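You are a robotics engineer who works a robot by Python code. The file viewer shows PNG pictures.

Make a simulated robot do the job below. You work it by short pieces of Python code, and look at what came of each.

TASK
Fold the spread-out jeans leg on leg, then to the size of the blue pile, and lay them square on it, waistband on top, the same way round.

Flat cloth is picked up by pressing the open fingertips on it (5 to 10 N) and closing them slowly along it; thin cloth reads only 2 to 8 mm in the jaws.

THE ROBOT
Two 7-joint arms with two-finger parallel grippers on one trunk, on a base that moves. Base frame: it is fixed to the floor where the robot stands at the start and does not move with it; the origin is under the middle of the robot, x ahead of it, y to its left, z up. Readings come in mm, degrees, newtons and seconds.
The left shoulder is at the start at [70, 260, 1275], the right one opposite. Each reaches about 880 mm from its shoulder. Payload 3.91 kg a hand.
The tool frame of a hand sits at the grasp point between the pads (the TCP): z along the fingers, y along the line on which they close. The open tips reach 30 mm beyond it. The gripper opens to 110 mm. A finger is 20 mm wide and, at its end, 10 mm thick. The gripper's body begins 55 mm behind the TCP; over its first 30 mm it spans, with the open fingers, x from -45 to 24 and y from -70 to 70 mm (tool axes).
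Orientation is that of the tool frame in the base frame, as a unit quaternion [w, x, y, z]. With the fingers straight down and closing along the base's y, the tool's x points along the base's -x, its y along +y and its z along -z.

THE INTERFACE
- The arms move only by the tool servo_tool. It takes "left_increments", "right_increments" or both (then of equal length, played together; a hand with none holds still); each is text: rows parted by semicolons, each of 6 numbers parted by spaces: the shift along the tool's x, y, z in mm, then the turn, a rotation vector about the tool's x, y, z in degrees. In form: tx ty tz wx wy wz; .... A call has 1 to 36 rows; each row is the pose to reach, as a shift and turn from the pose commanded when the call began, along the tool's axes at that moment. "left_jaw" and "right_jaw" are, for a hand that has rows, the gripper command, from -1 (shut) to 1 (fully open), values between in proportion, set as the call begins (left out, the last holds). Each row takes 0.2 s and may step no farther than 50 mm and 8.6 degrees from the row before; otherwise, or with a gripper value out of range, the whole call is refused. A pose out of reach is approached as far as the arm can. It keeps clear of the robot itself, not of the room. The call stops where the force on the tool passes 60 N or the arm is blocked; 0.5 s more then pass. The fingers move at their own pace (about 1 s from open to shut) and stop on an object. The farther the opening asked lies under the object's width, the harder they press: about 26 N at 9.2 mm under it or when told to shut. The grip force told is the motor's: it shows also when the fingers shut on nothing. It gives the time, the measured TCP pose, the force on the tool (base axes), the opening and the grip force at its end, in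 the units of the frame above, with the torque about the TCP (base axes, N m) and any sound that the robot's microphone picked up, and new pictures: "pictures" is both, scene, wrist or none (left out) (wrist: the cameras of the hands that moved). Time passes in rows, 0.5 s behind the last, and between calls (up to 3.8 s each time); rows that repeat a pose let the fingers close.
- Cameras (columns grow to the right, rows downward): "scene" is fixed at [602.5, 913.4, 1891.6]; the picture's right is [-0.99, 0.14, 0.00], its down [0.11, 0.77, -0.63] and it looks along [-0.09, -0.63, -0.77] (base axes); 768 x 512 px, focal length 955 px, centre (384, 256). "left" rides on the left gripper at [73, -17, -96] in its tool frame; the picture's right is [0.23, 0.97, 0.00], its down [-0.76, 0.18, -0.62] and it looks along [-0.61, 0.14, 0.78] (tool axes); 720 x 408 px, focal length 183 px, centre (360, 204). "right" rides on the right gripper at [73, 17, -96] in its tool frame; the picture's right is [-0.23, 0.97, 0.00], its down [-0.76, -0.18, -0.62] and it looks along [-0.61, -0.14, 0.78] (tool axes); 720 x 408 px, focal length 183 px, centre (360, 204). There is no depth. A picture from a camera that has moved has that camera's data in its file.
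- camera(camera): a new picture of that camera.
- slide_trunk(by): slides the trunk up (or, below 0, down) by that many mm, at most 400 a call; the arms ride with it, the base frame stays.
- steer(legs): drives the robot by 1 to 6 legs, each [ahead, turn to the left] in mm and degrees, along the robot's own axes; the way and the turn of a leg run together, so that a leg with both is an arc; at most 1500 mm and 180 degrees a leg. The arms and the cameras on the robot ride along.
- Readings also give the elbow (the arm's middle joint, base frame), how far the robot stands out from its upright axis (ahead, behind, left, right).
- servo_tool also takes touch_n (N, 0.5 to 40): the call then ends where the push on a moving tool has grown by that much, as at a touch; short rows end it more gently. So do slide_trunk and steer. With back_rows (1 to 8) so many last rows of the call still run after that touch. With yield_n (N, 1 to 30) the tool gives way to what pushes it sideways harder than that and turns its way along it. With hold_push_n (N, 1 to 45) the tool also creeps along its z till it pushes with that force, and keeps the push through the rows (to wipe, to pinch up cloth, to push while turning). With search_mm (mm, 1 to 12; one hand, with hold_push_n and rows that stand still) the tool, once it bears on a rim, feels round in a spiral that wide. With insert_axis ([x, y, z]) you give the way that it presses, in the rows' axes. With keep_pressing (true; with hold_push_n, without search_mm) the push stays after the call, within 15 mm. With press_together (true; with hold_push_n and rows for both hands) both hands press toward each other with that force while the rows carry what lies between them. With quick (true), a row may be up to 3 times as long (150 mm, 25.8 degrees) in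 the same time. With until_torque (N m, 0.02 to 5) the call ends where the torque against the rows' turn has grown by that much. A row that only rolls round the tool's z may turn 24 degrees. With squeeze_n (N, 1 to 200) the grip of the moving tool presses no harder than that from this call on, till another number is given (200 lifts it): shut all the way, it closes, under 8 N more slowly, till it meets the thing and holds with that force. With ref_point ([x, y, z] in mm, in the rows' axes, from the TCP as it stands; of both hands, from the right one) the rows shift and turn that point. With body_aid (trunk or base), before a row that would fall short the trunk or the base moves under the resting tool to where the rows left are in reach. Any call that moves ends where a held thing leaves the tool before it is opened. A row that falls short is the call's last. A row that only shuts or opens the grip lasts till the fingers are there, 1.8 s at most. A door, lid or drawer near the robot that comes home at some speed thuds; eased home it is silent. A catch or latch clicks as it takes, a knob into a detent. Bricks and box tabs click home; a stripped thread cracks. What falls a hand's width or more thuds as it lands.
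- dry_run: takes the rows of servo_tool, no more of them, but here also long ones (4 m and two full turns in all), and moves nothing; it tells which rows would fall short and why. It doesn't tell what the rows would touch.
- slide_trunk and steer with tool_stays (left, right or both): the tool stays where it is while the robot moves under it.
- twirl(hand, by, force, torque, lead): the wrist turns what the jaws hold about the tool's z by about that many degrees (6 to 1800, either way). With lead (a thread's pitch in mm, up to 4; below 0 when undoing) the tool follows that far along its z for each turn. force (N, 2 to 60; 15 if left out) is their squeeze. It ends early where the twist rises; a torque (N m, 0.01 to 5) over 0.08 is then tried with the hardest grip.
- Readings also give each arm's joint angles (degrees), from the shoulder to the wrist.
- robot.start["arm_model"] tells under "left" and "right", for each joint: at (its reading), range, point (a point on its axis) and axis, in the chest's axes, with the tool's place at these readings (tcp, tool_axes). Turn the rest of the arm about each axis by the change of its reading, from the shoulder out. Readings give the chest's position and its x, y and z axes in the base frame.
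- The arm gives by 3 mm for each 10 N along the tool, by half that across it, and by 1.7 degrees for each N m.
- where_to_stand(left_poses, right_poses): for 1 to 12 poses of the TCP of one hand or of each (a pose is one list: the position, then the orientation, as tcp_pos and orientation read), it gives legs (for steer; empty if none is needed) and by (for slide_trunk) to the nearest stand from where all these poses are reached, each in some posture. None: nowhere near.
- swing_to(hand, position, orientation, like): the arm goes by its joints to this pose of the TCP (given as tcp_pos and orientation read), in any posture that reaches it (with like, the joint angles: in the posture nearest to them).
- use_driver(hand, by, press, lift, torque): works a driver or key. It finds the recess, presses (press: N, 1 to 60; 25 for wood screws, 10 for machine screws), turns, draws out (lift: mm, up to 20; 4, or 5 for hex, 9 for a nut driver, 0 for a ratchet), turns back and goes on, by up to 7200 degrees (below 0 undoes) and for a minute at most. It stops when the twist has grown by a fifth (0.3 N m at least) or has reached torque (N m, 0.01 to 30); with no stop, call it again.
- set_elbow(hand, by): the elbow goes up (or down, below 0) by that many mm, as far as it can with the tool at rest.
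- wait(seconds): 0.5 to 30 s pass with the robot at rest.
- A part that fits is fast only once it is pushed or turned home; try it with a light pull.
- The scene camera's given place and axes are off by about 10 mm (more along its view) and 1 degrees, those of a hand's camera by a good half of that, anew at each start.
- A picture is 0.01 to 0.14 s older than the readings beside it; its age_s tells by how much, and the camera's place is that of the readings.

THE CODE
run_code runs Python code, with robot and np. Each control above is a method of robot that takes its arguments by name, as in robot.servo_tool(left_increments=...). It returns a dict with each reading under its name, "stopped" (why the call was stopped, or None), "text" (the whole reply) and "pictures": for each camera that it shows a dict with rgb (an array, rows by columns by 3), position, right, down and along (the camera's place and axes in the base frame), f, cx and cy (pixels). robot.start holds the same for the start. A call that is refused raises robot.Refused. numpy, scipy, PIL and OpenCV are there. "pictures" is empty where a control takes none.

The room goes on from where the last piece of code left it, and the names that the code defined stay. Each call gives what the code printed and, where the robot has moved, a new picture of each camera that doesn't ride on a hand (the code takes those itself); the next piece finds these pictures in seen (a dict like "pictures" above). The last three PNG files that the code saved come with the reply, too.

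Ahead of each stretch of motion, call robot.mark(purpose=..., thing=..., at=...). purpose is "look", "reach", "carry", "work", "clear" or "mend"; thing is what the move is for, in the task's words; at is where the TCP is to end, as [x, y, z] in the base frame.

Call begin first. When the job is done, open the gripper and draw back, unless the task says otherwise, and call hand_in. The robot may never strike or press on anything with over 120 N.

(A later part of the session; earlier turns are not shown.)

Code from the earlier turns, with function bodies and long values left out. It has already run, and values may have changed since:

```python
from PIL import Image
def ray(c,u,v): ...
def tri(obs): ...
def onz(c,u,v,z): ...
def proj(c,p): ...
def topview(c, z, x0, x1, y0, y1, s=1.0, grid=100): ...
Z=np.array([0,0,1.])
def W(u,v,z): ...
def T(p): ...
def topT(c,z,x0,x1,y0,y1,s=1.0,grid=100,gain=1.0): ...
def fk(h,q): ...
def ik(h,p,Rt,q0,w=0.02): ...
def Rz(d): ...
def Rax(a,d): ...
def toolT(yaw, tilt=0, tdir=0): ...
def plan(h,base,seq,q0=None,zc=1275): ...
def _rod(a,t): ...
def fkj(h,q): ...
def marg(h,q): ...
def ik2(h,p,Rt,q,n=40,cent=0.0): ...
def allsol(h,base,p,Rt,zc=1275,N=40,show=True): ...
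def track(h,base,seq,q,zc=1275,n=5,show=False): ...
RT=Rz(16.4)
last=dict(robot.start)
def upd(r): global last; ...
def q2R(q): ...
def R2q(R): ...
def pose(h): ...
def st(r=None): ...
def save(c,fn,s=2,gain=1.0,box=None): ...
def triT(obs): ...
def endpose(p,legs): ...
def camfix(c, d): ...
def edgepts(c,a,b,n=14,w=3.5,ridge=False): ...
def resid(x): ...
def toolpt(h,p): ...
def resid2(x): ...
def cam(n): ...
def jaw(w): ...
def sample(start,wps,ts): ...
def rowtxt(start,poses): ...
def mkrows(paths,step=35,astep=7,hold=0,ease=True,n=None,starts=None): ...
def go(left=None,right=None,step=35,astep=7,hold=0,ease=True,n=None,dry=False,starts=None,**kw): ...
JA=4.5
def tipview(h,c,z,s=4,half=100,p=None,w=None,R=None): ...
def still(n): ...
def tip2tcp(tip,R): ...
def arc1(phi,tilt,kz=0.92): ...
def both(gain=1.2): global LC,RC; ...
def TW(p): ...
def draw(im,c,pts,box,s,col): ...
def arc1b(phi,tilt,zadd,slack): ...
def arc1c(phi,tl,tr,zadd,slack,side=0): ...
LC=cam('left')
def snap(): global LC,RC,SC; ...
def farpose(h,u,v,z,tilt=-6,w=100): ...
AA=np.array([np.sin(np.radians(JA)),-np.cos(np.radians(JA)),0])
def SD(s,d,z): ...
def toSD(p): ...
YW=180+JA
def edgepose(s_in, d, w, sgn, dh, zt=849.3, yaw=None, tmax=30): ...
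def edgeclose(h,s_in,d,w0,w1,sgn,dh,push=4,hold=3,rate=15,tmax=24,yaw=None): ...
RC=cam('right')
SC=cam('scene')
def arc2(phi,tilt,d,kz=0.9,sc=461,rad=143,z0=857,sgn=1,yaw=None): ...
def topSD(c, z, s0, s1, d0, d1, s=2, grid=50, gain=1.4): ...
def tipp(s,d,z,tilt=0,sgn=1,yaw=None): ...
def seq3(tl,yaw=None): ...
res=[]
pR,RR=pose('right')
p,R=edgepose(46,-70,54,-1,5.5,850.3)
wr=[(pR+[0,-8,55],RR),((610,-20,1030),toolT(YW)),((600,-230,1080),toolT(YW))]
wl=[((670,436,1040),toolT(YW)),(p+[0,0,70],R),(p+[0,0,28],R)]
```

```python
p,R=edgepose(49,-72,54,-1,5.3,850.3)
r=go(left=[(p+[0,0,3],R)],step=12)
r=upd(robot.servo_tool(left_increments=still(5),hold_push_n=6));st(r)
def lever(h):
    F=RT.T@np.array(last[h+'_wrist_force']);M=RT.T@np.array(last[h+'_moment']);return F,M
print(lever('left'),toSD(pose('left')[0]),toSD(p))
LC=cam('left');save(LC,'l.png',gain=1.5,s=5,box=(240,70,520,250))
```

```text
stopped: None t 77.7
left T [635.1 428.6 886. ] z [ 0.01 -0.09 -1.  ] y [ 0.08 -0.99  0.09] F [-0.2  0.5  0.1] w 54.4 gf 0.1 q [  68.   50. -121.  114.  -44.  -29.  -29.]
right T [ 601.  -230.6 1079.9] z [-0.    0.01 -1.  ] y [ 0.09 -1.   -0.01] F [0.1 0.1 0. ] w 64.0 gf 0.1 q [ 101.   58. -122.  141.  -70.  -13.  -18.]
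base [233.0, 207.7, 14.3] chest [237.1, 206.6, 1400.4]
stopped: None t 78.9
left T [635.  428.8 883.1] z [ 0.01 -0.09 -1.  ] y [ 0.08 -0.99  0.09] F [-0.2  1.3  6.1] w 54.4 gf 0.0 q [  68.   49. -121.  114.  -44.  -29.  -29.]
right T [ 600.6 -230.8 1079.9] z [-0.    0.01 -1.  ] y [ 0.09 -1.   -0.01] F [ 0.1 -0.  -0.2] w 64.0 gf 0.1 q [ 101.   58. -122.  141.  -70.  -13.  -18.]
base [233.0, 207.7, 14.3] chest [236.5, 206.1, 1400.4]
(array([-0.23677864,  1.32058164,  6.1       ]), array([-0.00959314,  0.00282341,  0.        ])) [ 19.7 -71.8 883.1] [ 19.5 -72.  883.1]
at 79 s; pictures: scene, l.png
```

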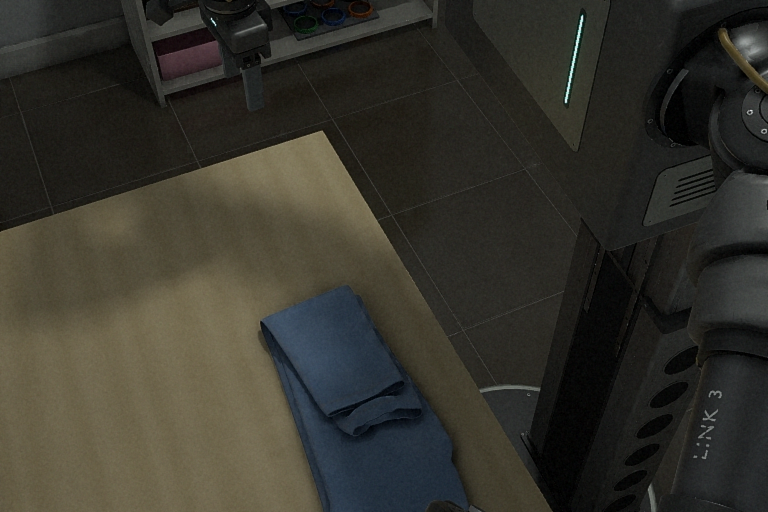

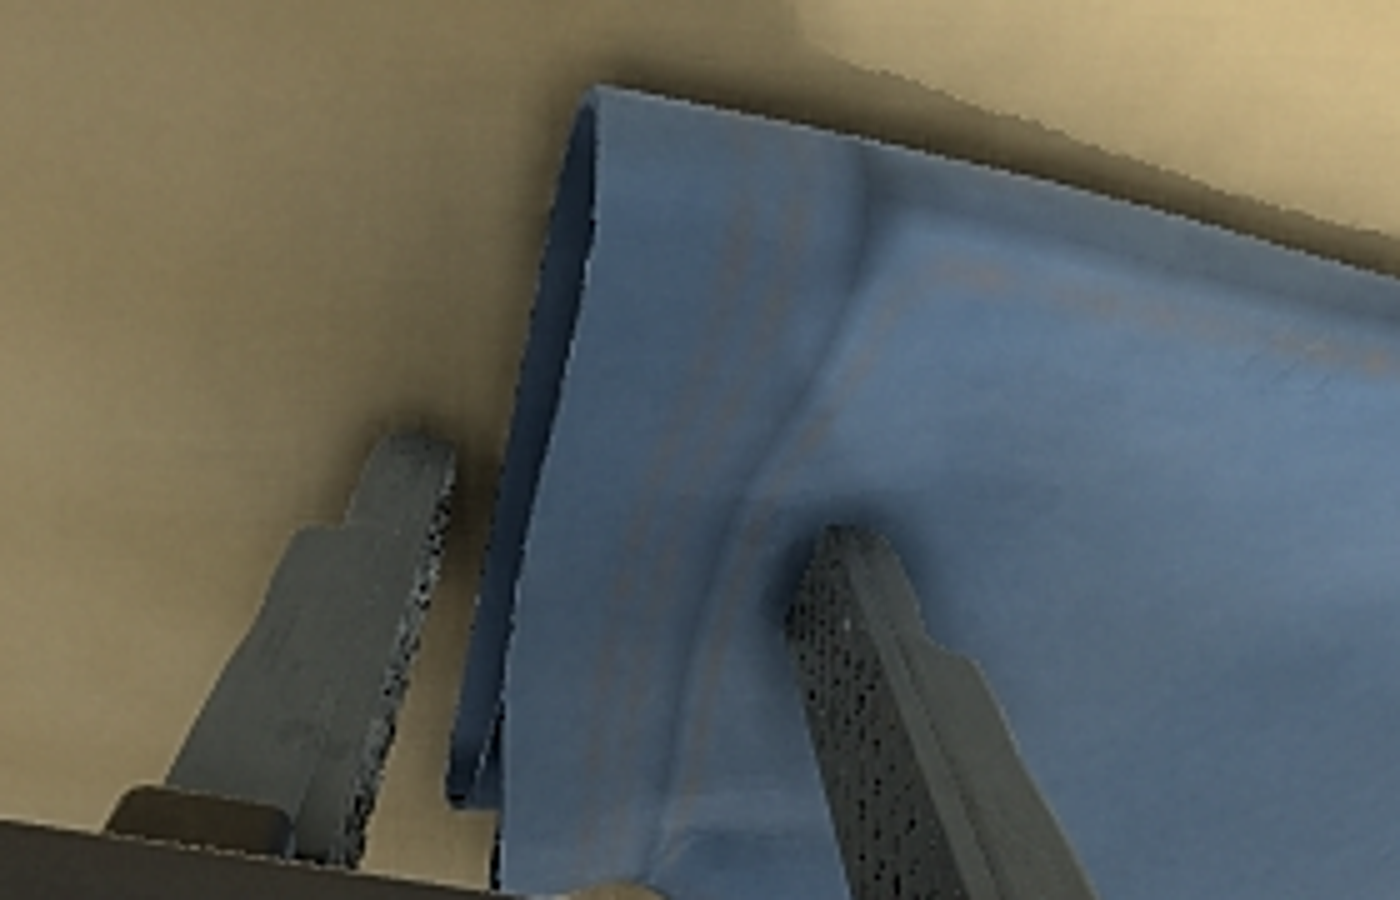

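```python
r=edgeclose('left',49,-72,54,14,-1,5.5,push=6)
print(lever('left'))
r=upd(robot.servo_tool(left_increments=still(2),left_jaw=-1,squeeze_n=25));st(r)
snap();save(LC,'l.png',gain=1.5,s=4,box=(220,60,580,270))
```

```text
stopped: None t 82.7
left T [635.6 413.2 884.3] z [ 0.02 -0.26 -0.97] y [ 0.07 -0.96  0.26] F [0.2 0.2 4.2] w 12.6 gf 5.4 q [  64.   54. -118.  113.  -34.  -22.  -39.]
right T [ 600.5 -230.7 1080.1] z [-0.    0.01 -1.  ] y [ 0.09 -1.   -0.01] F [ 0.2 -0.2  0.1] w 64.0 gf 0.0 q [ 101.   58. -122.  141.  -70.  -13.  -18.]
base [233.0, 207.7, 14.3] chest [236.6, 206.3, 1400.4]
(array([0.15239969, 0.16362865, 4.2       ]), array([-0.05531305, -0.04626518,  0.03      ]))
stopped: None t 83.2
left T [635.9 413.  885.3] z [ 0.02 -0.27 -0.96] y [ 0.07 -0.96  0.27] F [-0.2 -0.1  6.4] w 8.6 gf 13.0 q [  65.   54. -118.  113.  -34.  -22.  -39.]
right T [ 600.3 -231.  1079.9] z [-0.    0.01 -1.  ] y [ 0.09 -1.   -0.01] F [0.2 0.  0.2] w 64.0 gf 0.1 q [ 101.   58. -122.  141.  -70.  -13.  -18.]
base [233.0, 207.7, 14.3] chest [236.4, 205.8, 1400.4]
at 83 s; pictures: scene, l.png
```

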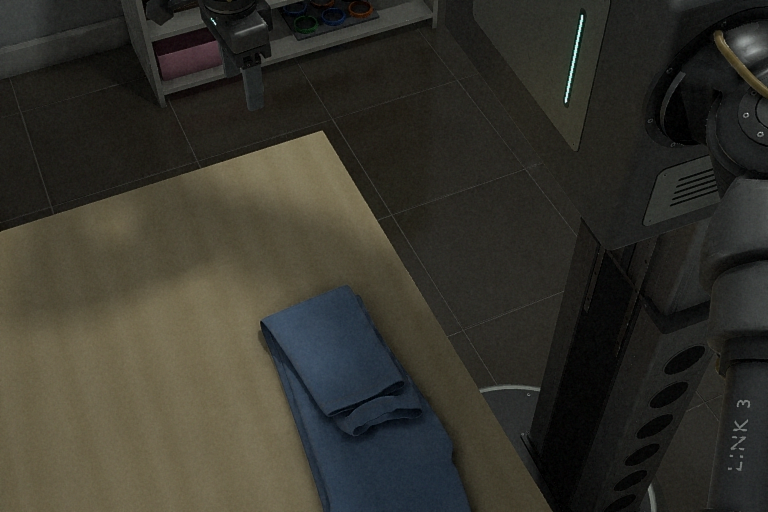

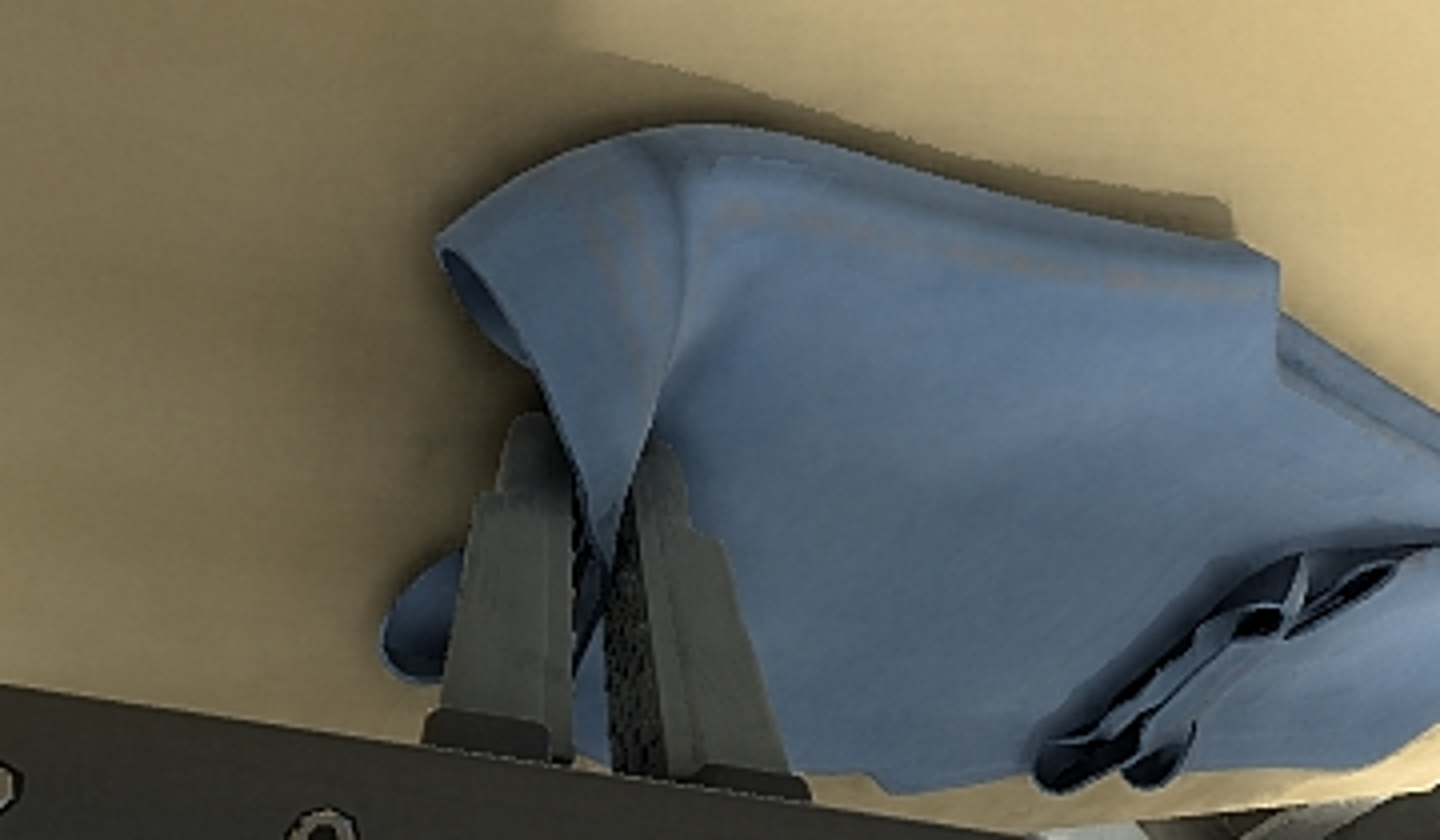

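```python
def arc3(phi,tilt,d=-72,kz=0.88,zadd=0):
    R=toolT(YW,tilt,JA-90);a=np.radians(phi)
    return (tip2tcp(SD(231-184*np.cos(a),d,857+184*np.sin(a)*kz+zadd),R),R)
for TL in (10,5,0):
    wp=[arc3(15,15),arc3(35,14),arc3(60,11),arc3(90,6),arc3(120,1-TL*.4,zadd=4),arc3(150,-TL*.75,zadd=8),arc3(172,-TL,zadd=10)]
    r=robot.dry_run(**mkrows({'left':wp},step=30));print(TL,r['text'])
robot.mark(purpose='work',thing='jeans waistband',at=[float(x) for x in TW(wp[-1][0])])
r=go(left=wp[:2],step=22)
snap();save(LC,'l.png',gain=1.5,s=3,box=(200,40,680,290))
```

```text
10 left hand would fall short: row 30 (row 30: the arm would meet the robot's body; short by 5.0 mm and 0.0 degrees; another posture of the arm reaches the last pose; with body_aid the robot looks for a place from which the rows are in reach)
5 every row is in reach
0 every row is in reach
stopped: None t 84.9
left T [638.8 375.9 976.2] z [ 0.01 -0.24 -0.97] y [ 0.07 -0.97  0.24] F [-0.2  0.4 -1.2] w 8.2 gf 13.0 q [  77.   51. -116.  128.  -50.  -24.  -18.]
right T [ 601.1 -230.8 1079.6] z [-0.    0.01 -1.  ] y [ 0.09 -1.   -0.01] F [ 0.2 -0.2  0.2] w 64.0 gf 0.0 q [ 102.   58. -122.  141.  -70.  -13.  -18.]
base [233.0, 207.7, 14.3] chest [237.1, 206.4, 1399.9]
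at 85 s; pictures: scene, l.png
```

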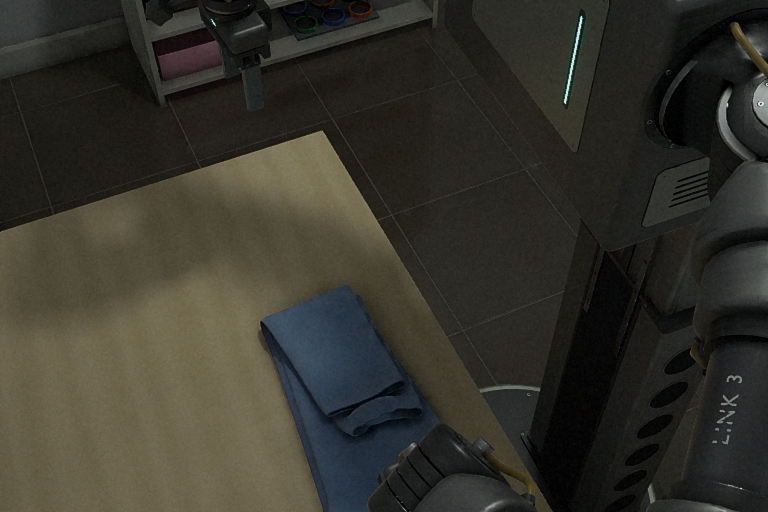

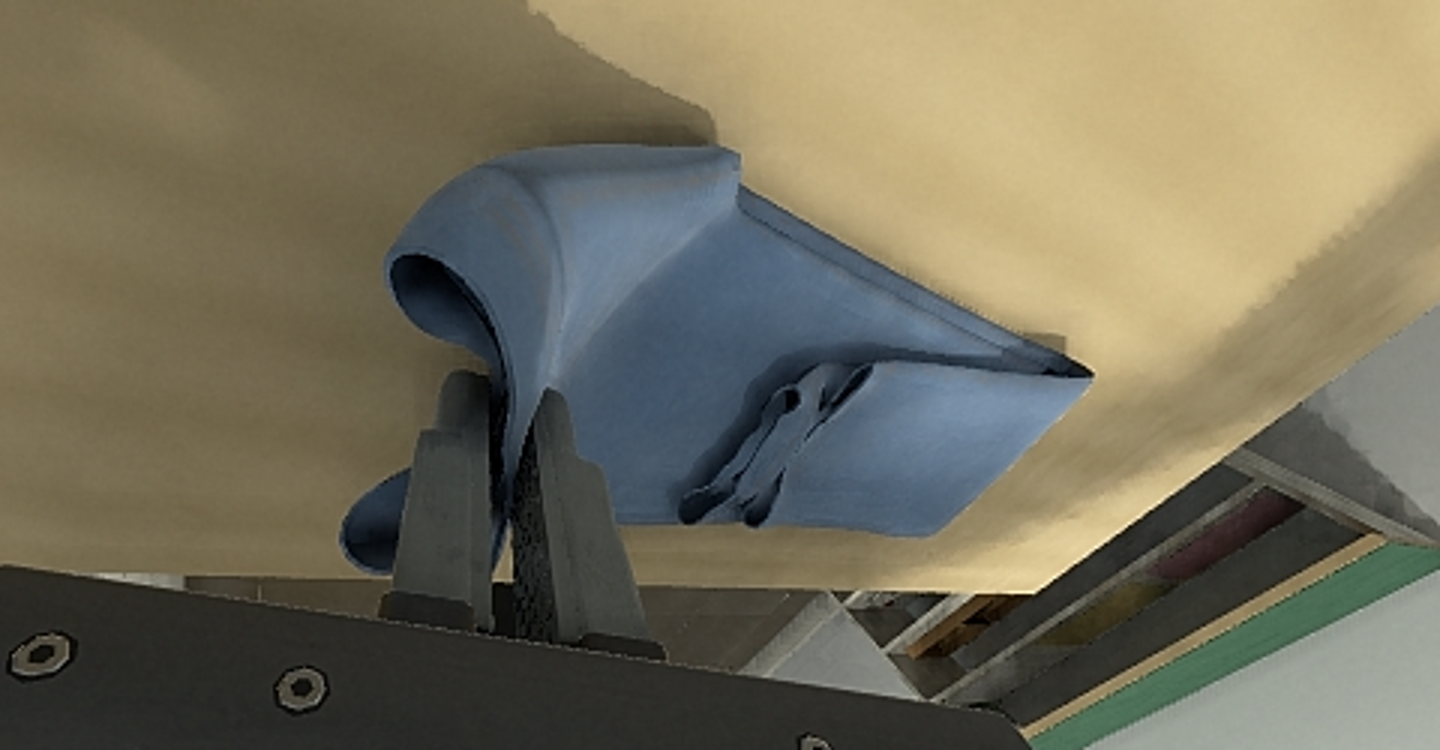

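```python
TL=5
wp=[arc3(60,11),arc3(90,6),arc3(120,1-TL*.4,zadd=4),arc3(150,-TL*.75,zadd=8),arc3(171,-TL,zadd=8)]
r=go(left=wp,step=27)
print(toSD(pose('left')[0]+30*pose('left')[1][:,2]))
snap();save(LC,'l.png',gain=1.5,s=3,box=(80,20,560,290));save(RC,'r.png',gain=1.5,s=5,box=(0,40,300,230))
Image.fromarray(np.vstack([topSD(LC,876,150,540,-230,30,2.5),topSD(RC,870,150,540,-230,30,2.5)])).save('t.png')
```

```text
stopped: None t 90.0
left T [667.8  34.  920. ] z [ 0.    0.09 -1.  ] y [ 0.08 -0.99 -0.09] F [ 0.2  0.  -0.4] w 8.2 gf 13.5 q [  74.  -20. -119.   73.  -69.   -7.   13.]
right T [ 601.2 -230.9 1079.8] z [-0.    0.01 -1.  ] y [ 0.09 -1.   -0.01] F [ 0.1 -0.   0.2] w 64.0 gf 0.0 q [ 101.   58. -122.  141.  -70.  -13.  -18.]
base [233.0, 207.7, 14.3] chest [237.2, 206.2, 1400.8]
[413.2 -69.8 890.1]
at 90 s; pictures: scene, l.png, r.png, t.png
```

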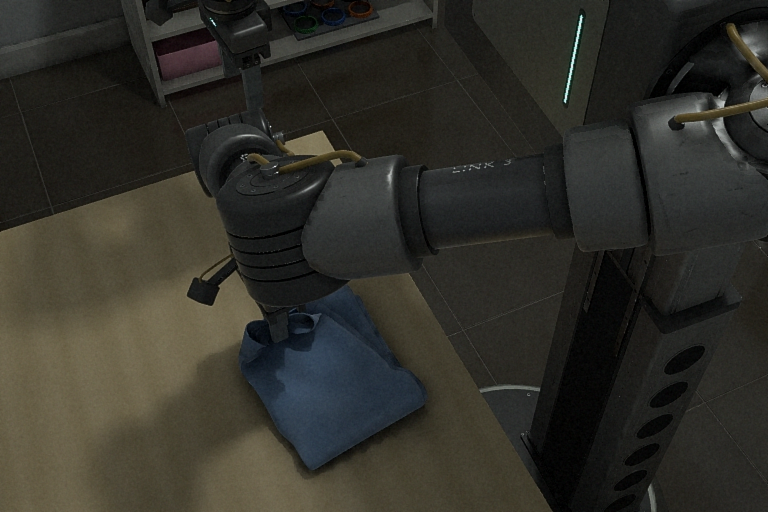

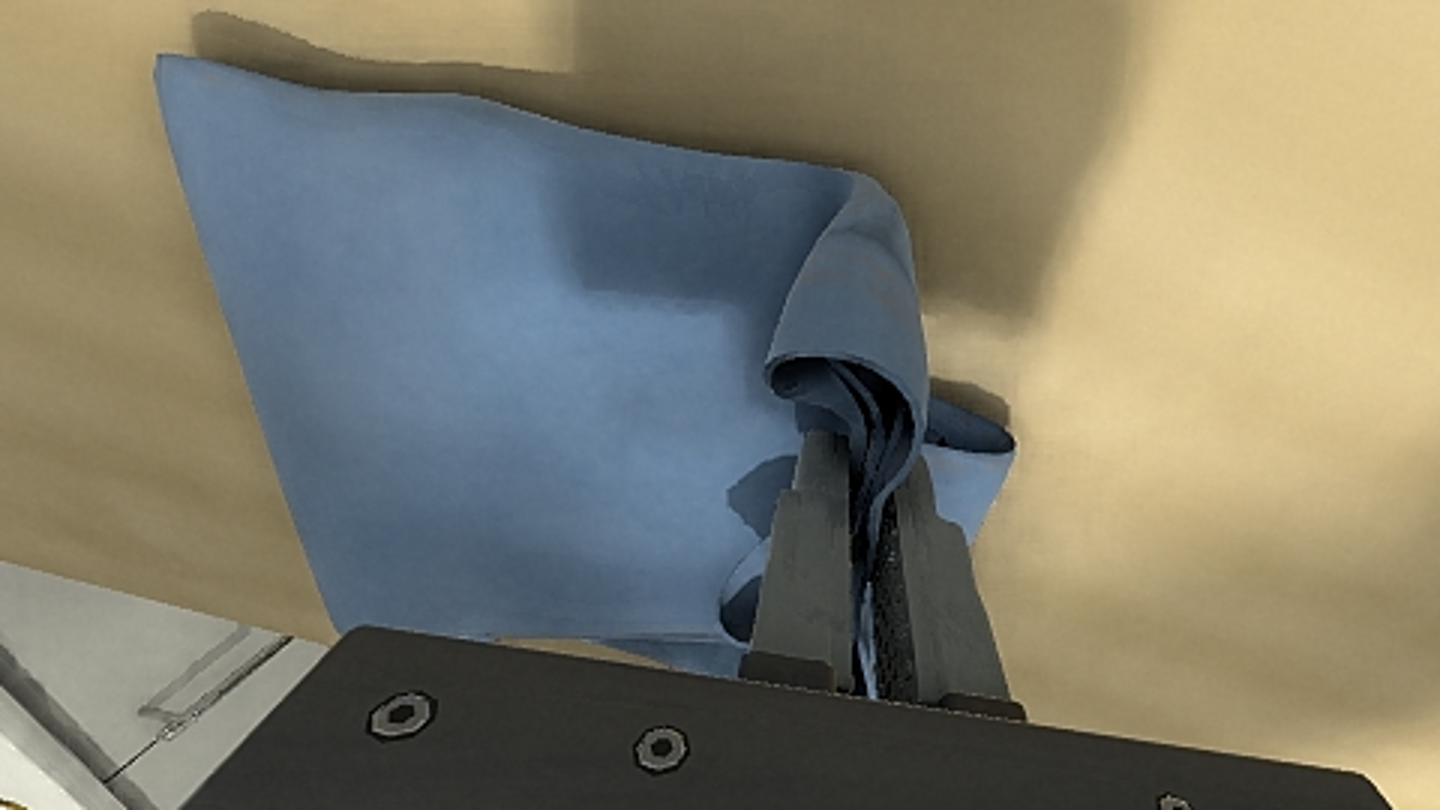

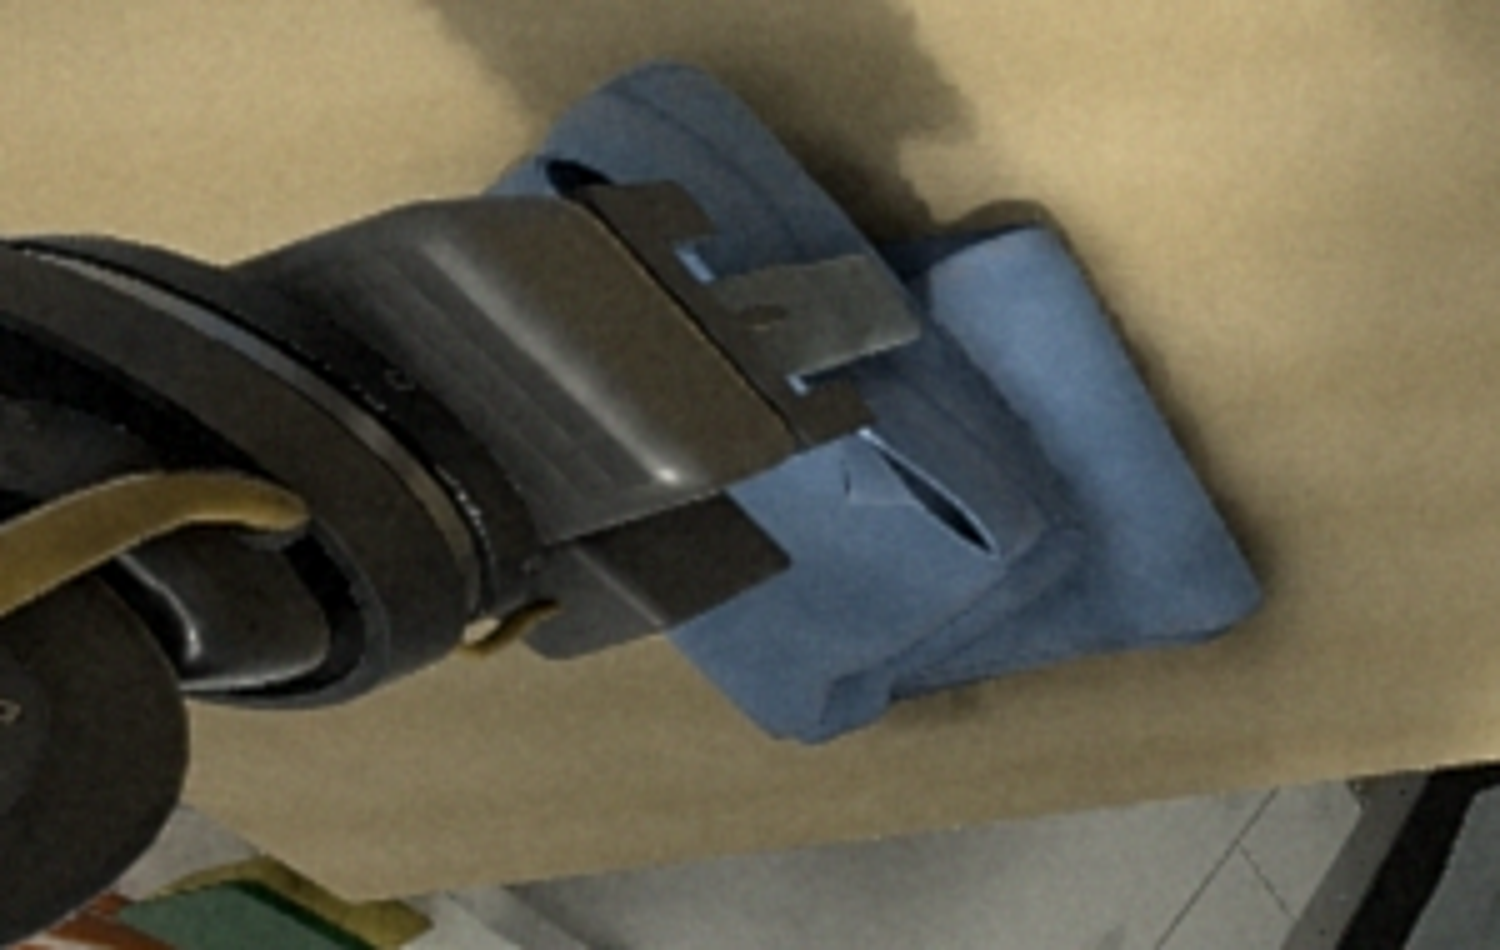

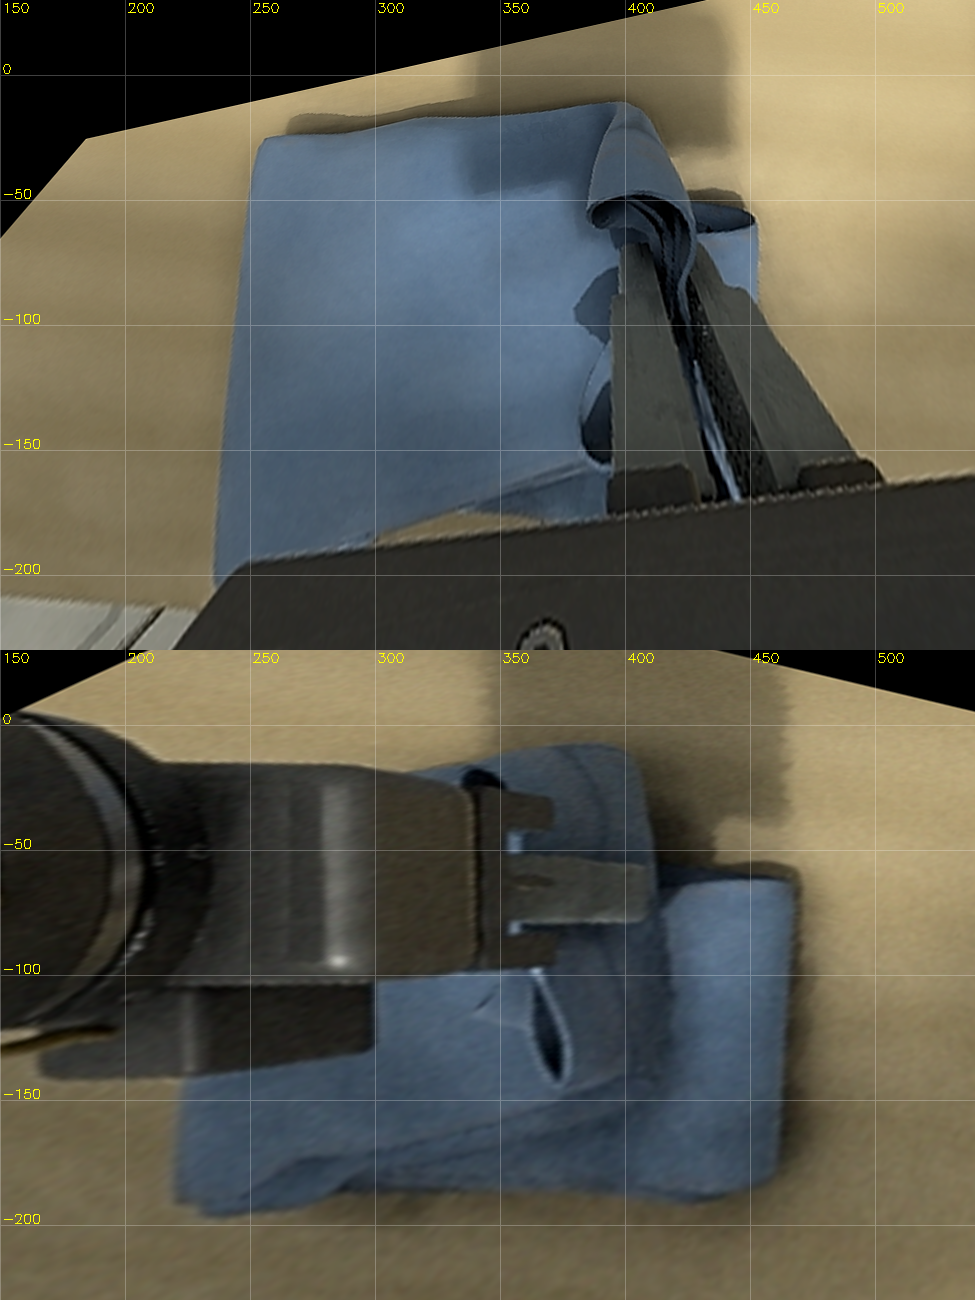

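```python
def tipl(s,d,z,tilt=0):
    R=toolT(YW,tilt,JA-90);return (tip2tcp(SD(s,d,z),R),R)
r=go(left=[tipl(410,-72,884,-2)],n=2)
robot.mark(purpose='clear',thing='jeans waistband',at=[float(x) for x in TW(tipl(450,-72,892,8)[0])])
w=[tipl(452,-72,892,8)]
go(left=w,n=4,ease=False,dry=True)
r=go(left=w,n=4,ease=False,left_jaw=jaw(84),squeeze_n=200)
snap();save(LC,'l.png',gain=1.5,s=3,box=(40,10,520,280));save(SC,'s.png',gain=2,s=5,box=(200,260,460,490))
```

```text
stopped: None t 90.9
left T [664.9  38.8 914.1] z [-0.    0.04 -1.  ] y [ 0.08 -1.   -0.04] F [ 0.5 -0.3  0.1] w 8.2 gf 13.2 q [  74.  -18. -118.   76.  -66.   -9.   13.]
right T [ 601.  -230.8 1079.6] z [-0.    0.01 -1.  ] y [ 0.09 -1.   -0.01] F [ 0.  -0.2  0.1] w 64.0 gf 0.1 q [ 101.   58. -122.  141.  -70.  -13.  -18.]
base [233.0, 207.7, 14.3] chest [237.0, 206.3, 1400.7]
every row is in reach
stopped: None t 92.5
left T [668.9   1.3 921.2] z [ 0.01 -0.13 -0.99] y [ 0.08 -0.99  0.13] F [-0.1  0.2 -0.5] w 83.9 gf 0.0 q [  72.  -15. -113.   77.  -61.  -14.    8.]
right T [ 600.9 -231.  1079.6] z [-0.    0.01 -1.  ] y [ 0.09 -1.   -0.01] F [-0.  -0.1  0.1] w 64.0 gf 0.0 q [ 101.   58. -122.  141.  -70.  -13.  -18.]
base [233.0, 207.7, 14.3] chest [237.0, 206.1, 1399.9]
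at 93 s; pictures: scene, l.png, s.png
```

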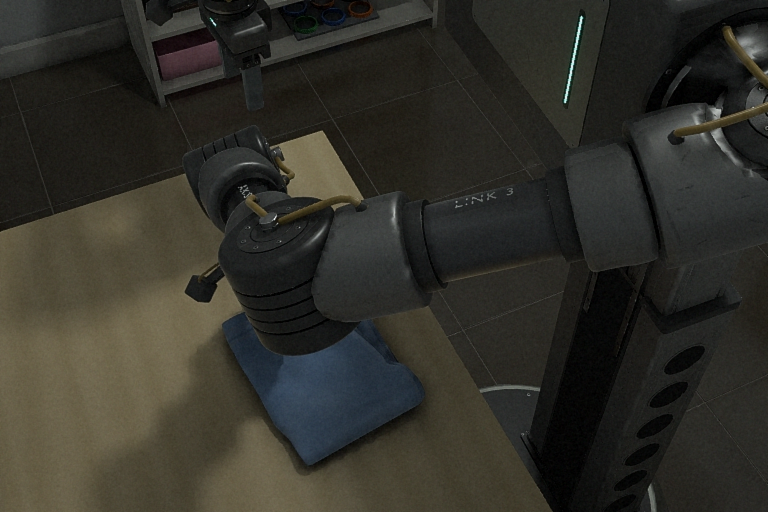

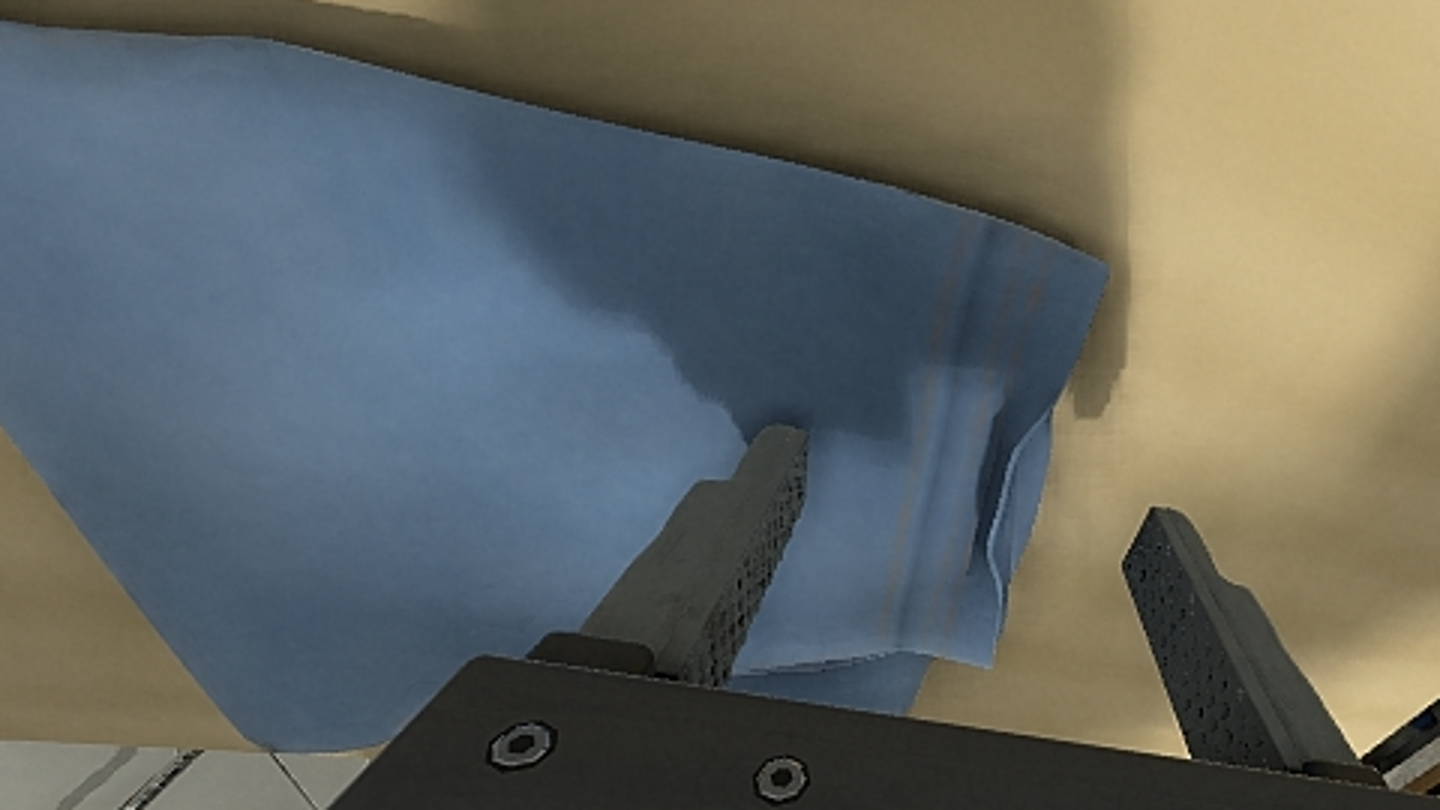

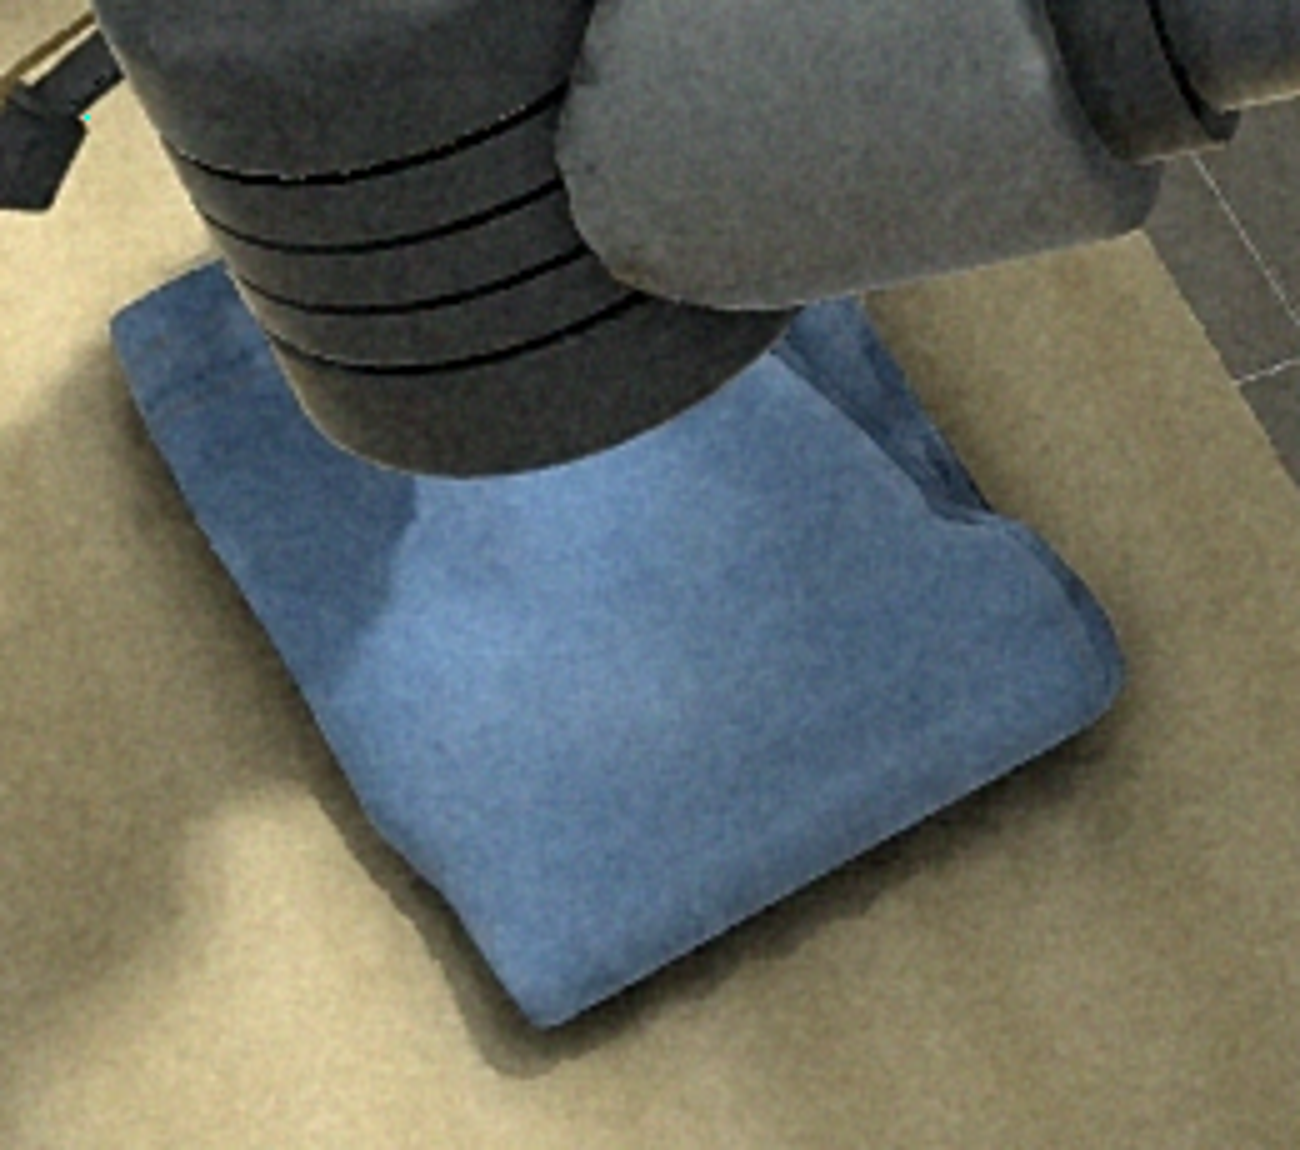

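```python
Image.fromarray(np.hstack([topSD(LC,876,200,520,-230,30,2.5,grid=20),topSD(SC,876,200,520,-230,30,2.5,grid=20,gain=2)])).save('t.png')
save(RC,'r.png',gain=1.5,s=5,box=(0,30,300,230))
print(toSD(triT([(LC,40+1110/3,10+265/3),(SC,200+112/5,260+325/5)])[0]))
```

```text
[479.1 -17.6 856. ]
at 93 s; pictures: t.png, r.png
```

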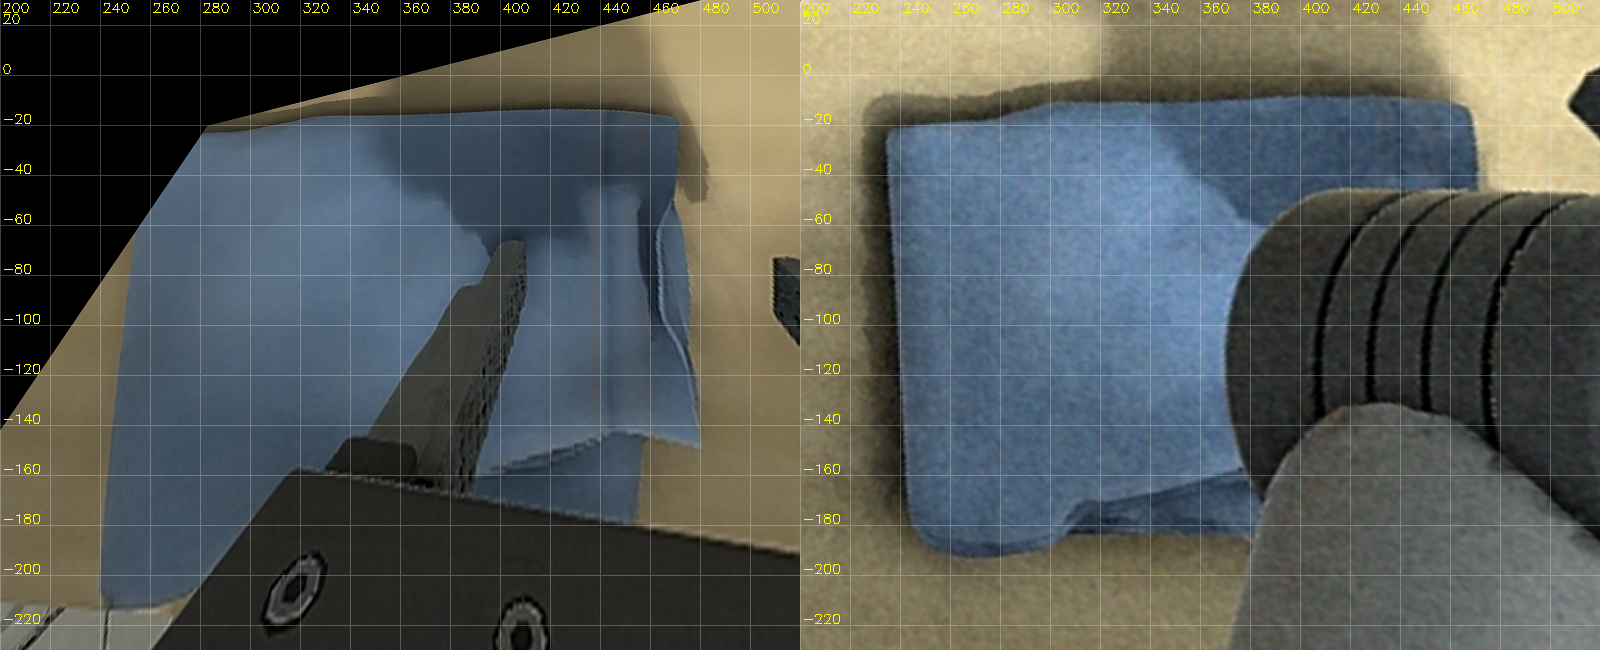

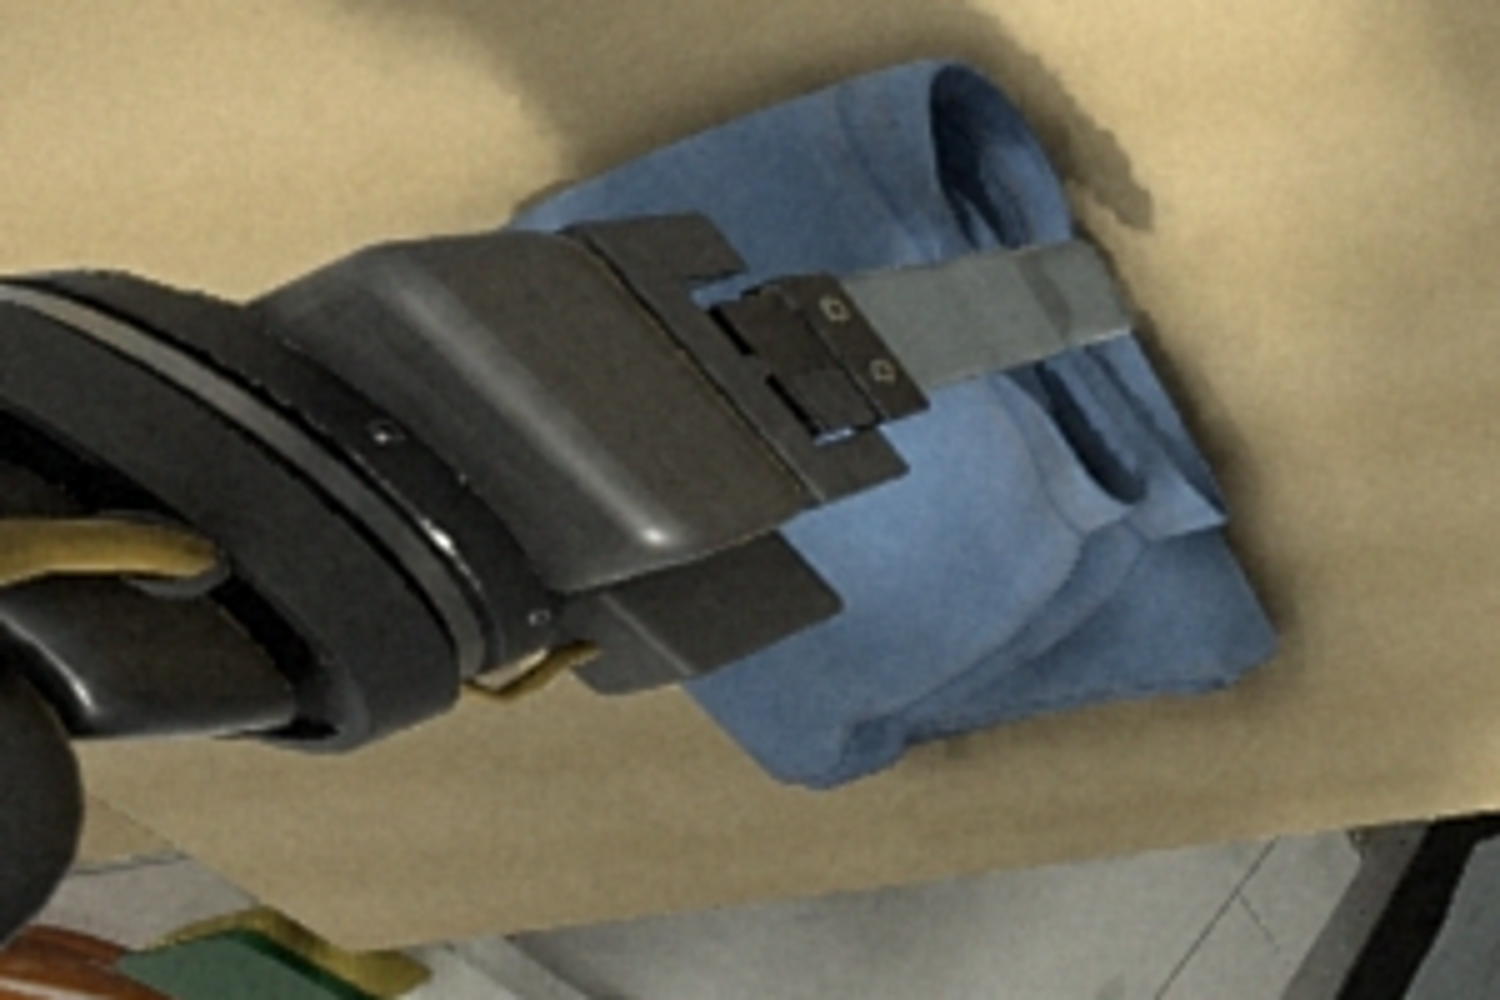

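```python
def bite(s_low,w,tilt,d=-100,dz=0,yaw=None):
    R=toolT(YW if yaw is None else yaw,tilt,JA+90)
    yo=R[:,1]*np.sign(R[:,1]@AA)
    return (SD(s_low,d,850.3+7*np.sin(np.radians(tilt))+dz)-yo*w/2-30*R[:,2],R)
PC=np.array([775,800,0.]);PA=-13.
def pilep(a,z,tilt,b=0,yaw0=None):
    dP=np.array([np.cos(np.radians(PA)),np.sin(np.radians(PA)),0]);eP=np.array([-dP[1],dP[0],0])
    R=toolT((YW if yaw0 is None else yaw0)-(90+JA-PA),tilt,PA);return (tip2tcp(PC+dP*a+eP*b+Z*z,R),R)
print('bite')
for hd in (-35,-45,-55):
    for zc in (1325,1400,1425):
        for tl in (38,45):
            a=track('left',(282,133,hd),[tipl(452,-72,910,8),bite(480,80,tl,dz=20),bite(455,80,tl),bite(440,16,tl),tipp(430,-100,1000,15),tipp(440,-70,1130,0)],[72,0,-113,100,-61,-14,20],zc,n=3)
            print(hd,zc,tl,' '.join('%.0f/%.0f'%(e,m) for e,m,_ in a),np.round(a[2][2]))
print('pile')
for base in [(282,133,0),(282,133,20),(282,133,-20),(320,280,0),(320,280,25)]:
    for zc in (1300,1400):
        a=track('left',base,[pilep(60,1130,10),pilep(80,1100,10),pilep(0,1040,25),pilep(-82,905,35),pilep(-140,930,35)],[100,60,-115,60,-60,20,-150],zc,n=3)
        print(base,zc,' '.join('%.0f/%.0f'%(e,m) for e,m,_ in a),np.round(a[1][2]),np.round(a[3][2]))
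```

```text
bite
-35 1325 38 0/21 0/6 0/7 0/7 0/14 0/13 [  86.  -14. -134.   84.  -74.   28.   42.]
-35 1325 45 0/21 21/2 12/2 9/2 0/11 0/13 [  84.  -20. -140.   74.  -78.   38.   34.]
-35 1400 38 0/26 0/4 0/5 0/5 0/12 0/14 [  74.  -16. -136.   68.  -77.   23.   33.]
-35 1400 45 0/26 47/2 37/2 55/2 0/9 0/14 [  71.  -21. -145.   53.  -82.   35.   22.]
-35 1425 38 0/27 0/3 0/4 0/3 0/11 0/15 [  70.  -17. -137.   60.  -78.   22.   28.]
-35 1425 45 0/27 85/2 64/2 152/2 0/8 0/15 [  64.  -21. -145.   41.  -82.   35.   15.]
-45 1325 38 0/13 0/14 0/14 0/13 0/14 0/3 [  87.   -1. -133.   96.  -70.   24.   52.]
-45 1325 45 0/13 0/10 0/10 0/10 0/14 0/3 [  86.   -6. -136.   88.  -73.   33.   46.]
-45 1400 38 0/23 0/11 0/12 0/11 0/15 0/4 [  76.   -3. -134.   82.  -72.   19.   44.]
-45 1400 45 0/23 0/7 0/7 0/6 0/13 0/4 [  74.   -9. -138.   71.  -76.   29.   37.]
-45 1425 38 0/27 0/10 0/11 0/10 0/15 0/5 [  72.   -4. -134.   76.  -73.   18.   41.]
-45 1425 45 0/27 0/5 0/6 0/4 0/13 0/5 [  70.  -10. -139.   64.  -78.   28.   33.]
-55 1325 38 0/4 0/14 0/15 0/15 0/4 72/2 [  86.   12. -132.  107.  -68.   18.   60.]
-55 1325 45 0/4 0/13 0/13 0/12 0/4 72/2 [  85.    7. -134.   99.  -70.   27.   56.]
-55 1400 38 0/16 0/14 0/15 0/14 0/12 68/2 [  75.   10. -132.   93.  -69.   14.   52.]
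-55 1400 45 0/16 0/11 0/12 0/11 0/12 68/2 [  75.    5. -135.   85.  -72.   23.   48.]
-55 1425 38 0/20 0/14 0/14 0/14 0/15 57/2 [  72.    9. -132.   88.  -70.   12.   49.]
-55 1425 45 0/20 0/11 0/11 0/10 0/15 57/2 [  71.    4. -135.   79.  -73.   22.   44.]
pile
(282, 133, 0) 1300 133/2 128/2 113/2 139/2 119/2 [ 124.   49. -145.   55.  -58.   43. -170.] [  69.   94. -107.   85.  -18.   15. -170.]
(282, 133, 0) 1400 85/2 81/2 86/2 92/2 98/2 [ 112.   52. -145.   57.  -46.   35. -170.] [  75.   77. -145.   71.   17.   16. -170.]
(282, 133, 20) 1300 150/2 156/2 51/2 54/2 95/2 [ 104.   14. -145.   22.  -35.   71. -169.] [  98.   56. -145.   75.   -3.   19. -170.]
(282, 133, 20) 1400 90/2 124/2 25/2 23/2 68/2 [  91.   14. -145.   15.  -28.   67. -164.] [  79.   48. -145.   59.   10.   20. -170.]
(282, 133, -20) 1300 348/2 690/2 373/2 0/10 0/10 [ 160.   79. -145.   41.  -82.   18. -170.] [  -5.   99. -107.   77.   58.   10. -158.]
(282, 133, -20) 1400 0/23 0/23 0/20 0/15 0/16 [ -37.  122.  -51.   75.   13.   35. -145.] [ -24.   84.  -84.   62.   54.   10. -156.]
(320, 280, 0) 1300 0/9 0/11 0/6 99/2 103/2 [ 127.   59. -131.   93.  -71.   15. -161.] [  62.   98. -106.  117.  -12.  -12. -170.]
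(320, 280, 0) 1400 0/11 0/10 12/2 107/2 133/2 [ 111.   61. -126.   93.  -63.    6. -162.] [  62.   84. -127.  104.   10.  -11. -170.]
(320, 280, 25) 1300 0/10 0/10 0/11 31/2 62/2 [ 115.   15. -136.   64.  -52.   36. -162.] [  98.   53. -141.  104.  -11.   -9. -170.]
(320, 280, 25) 1400 0/11 0/10 0/7 41/2 79/2 [ 105.   15. -134.   63.  -47.   27. -162.] [  86.   44. -145.   91.    6.   -8. -170.]
at 93 s; pictures: none, as the robot has not moved
```

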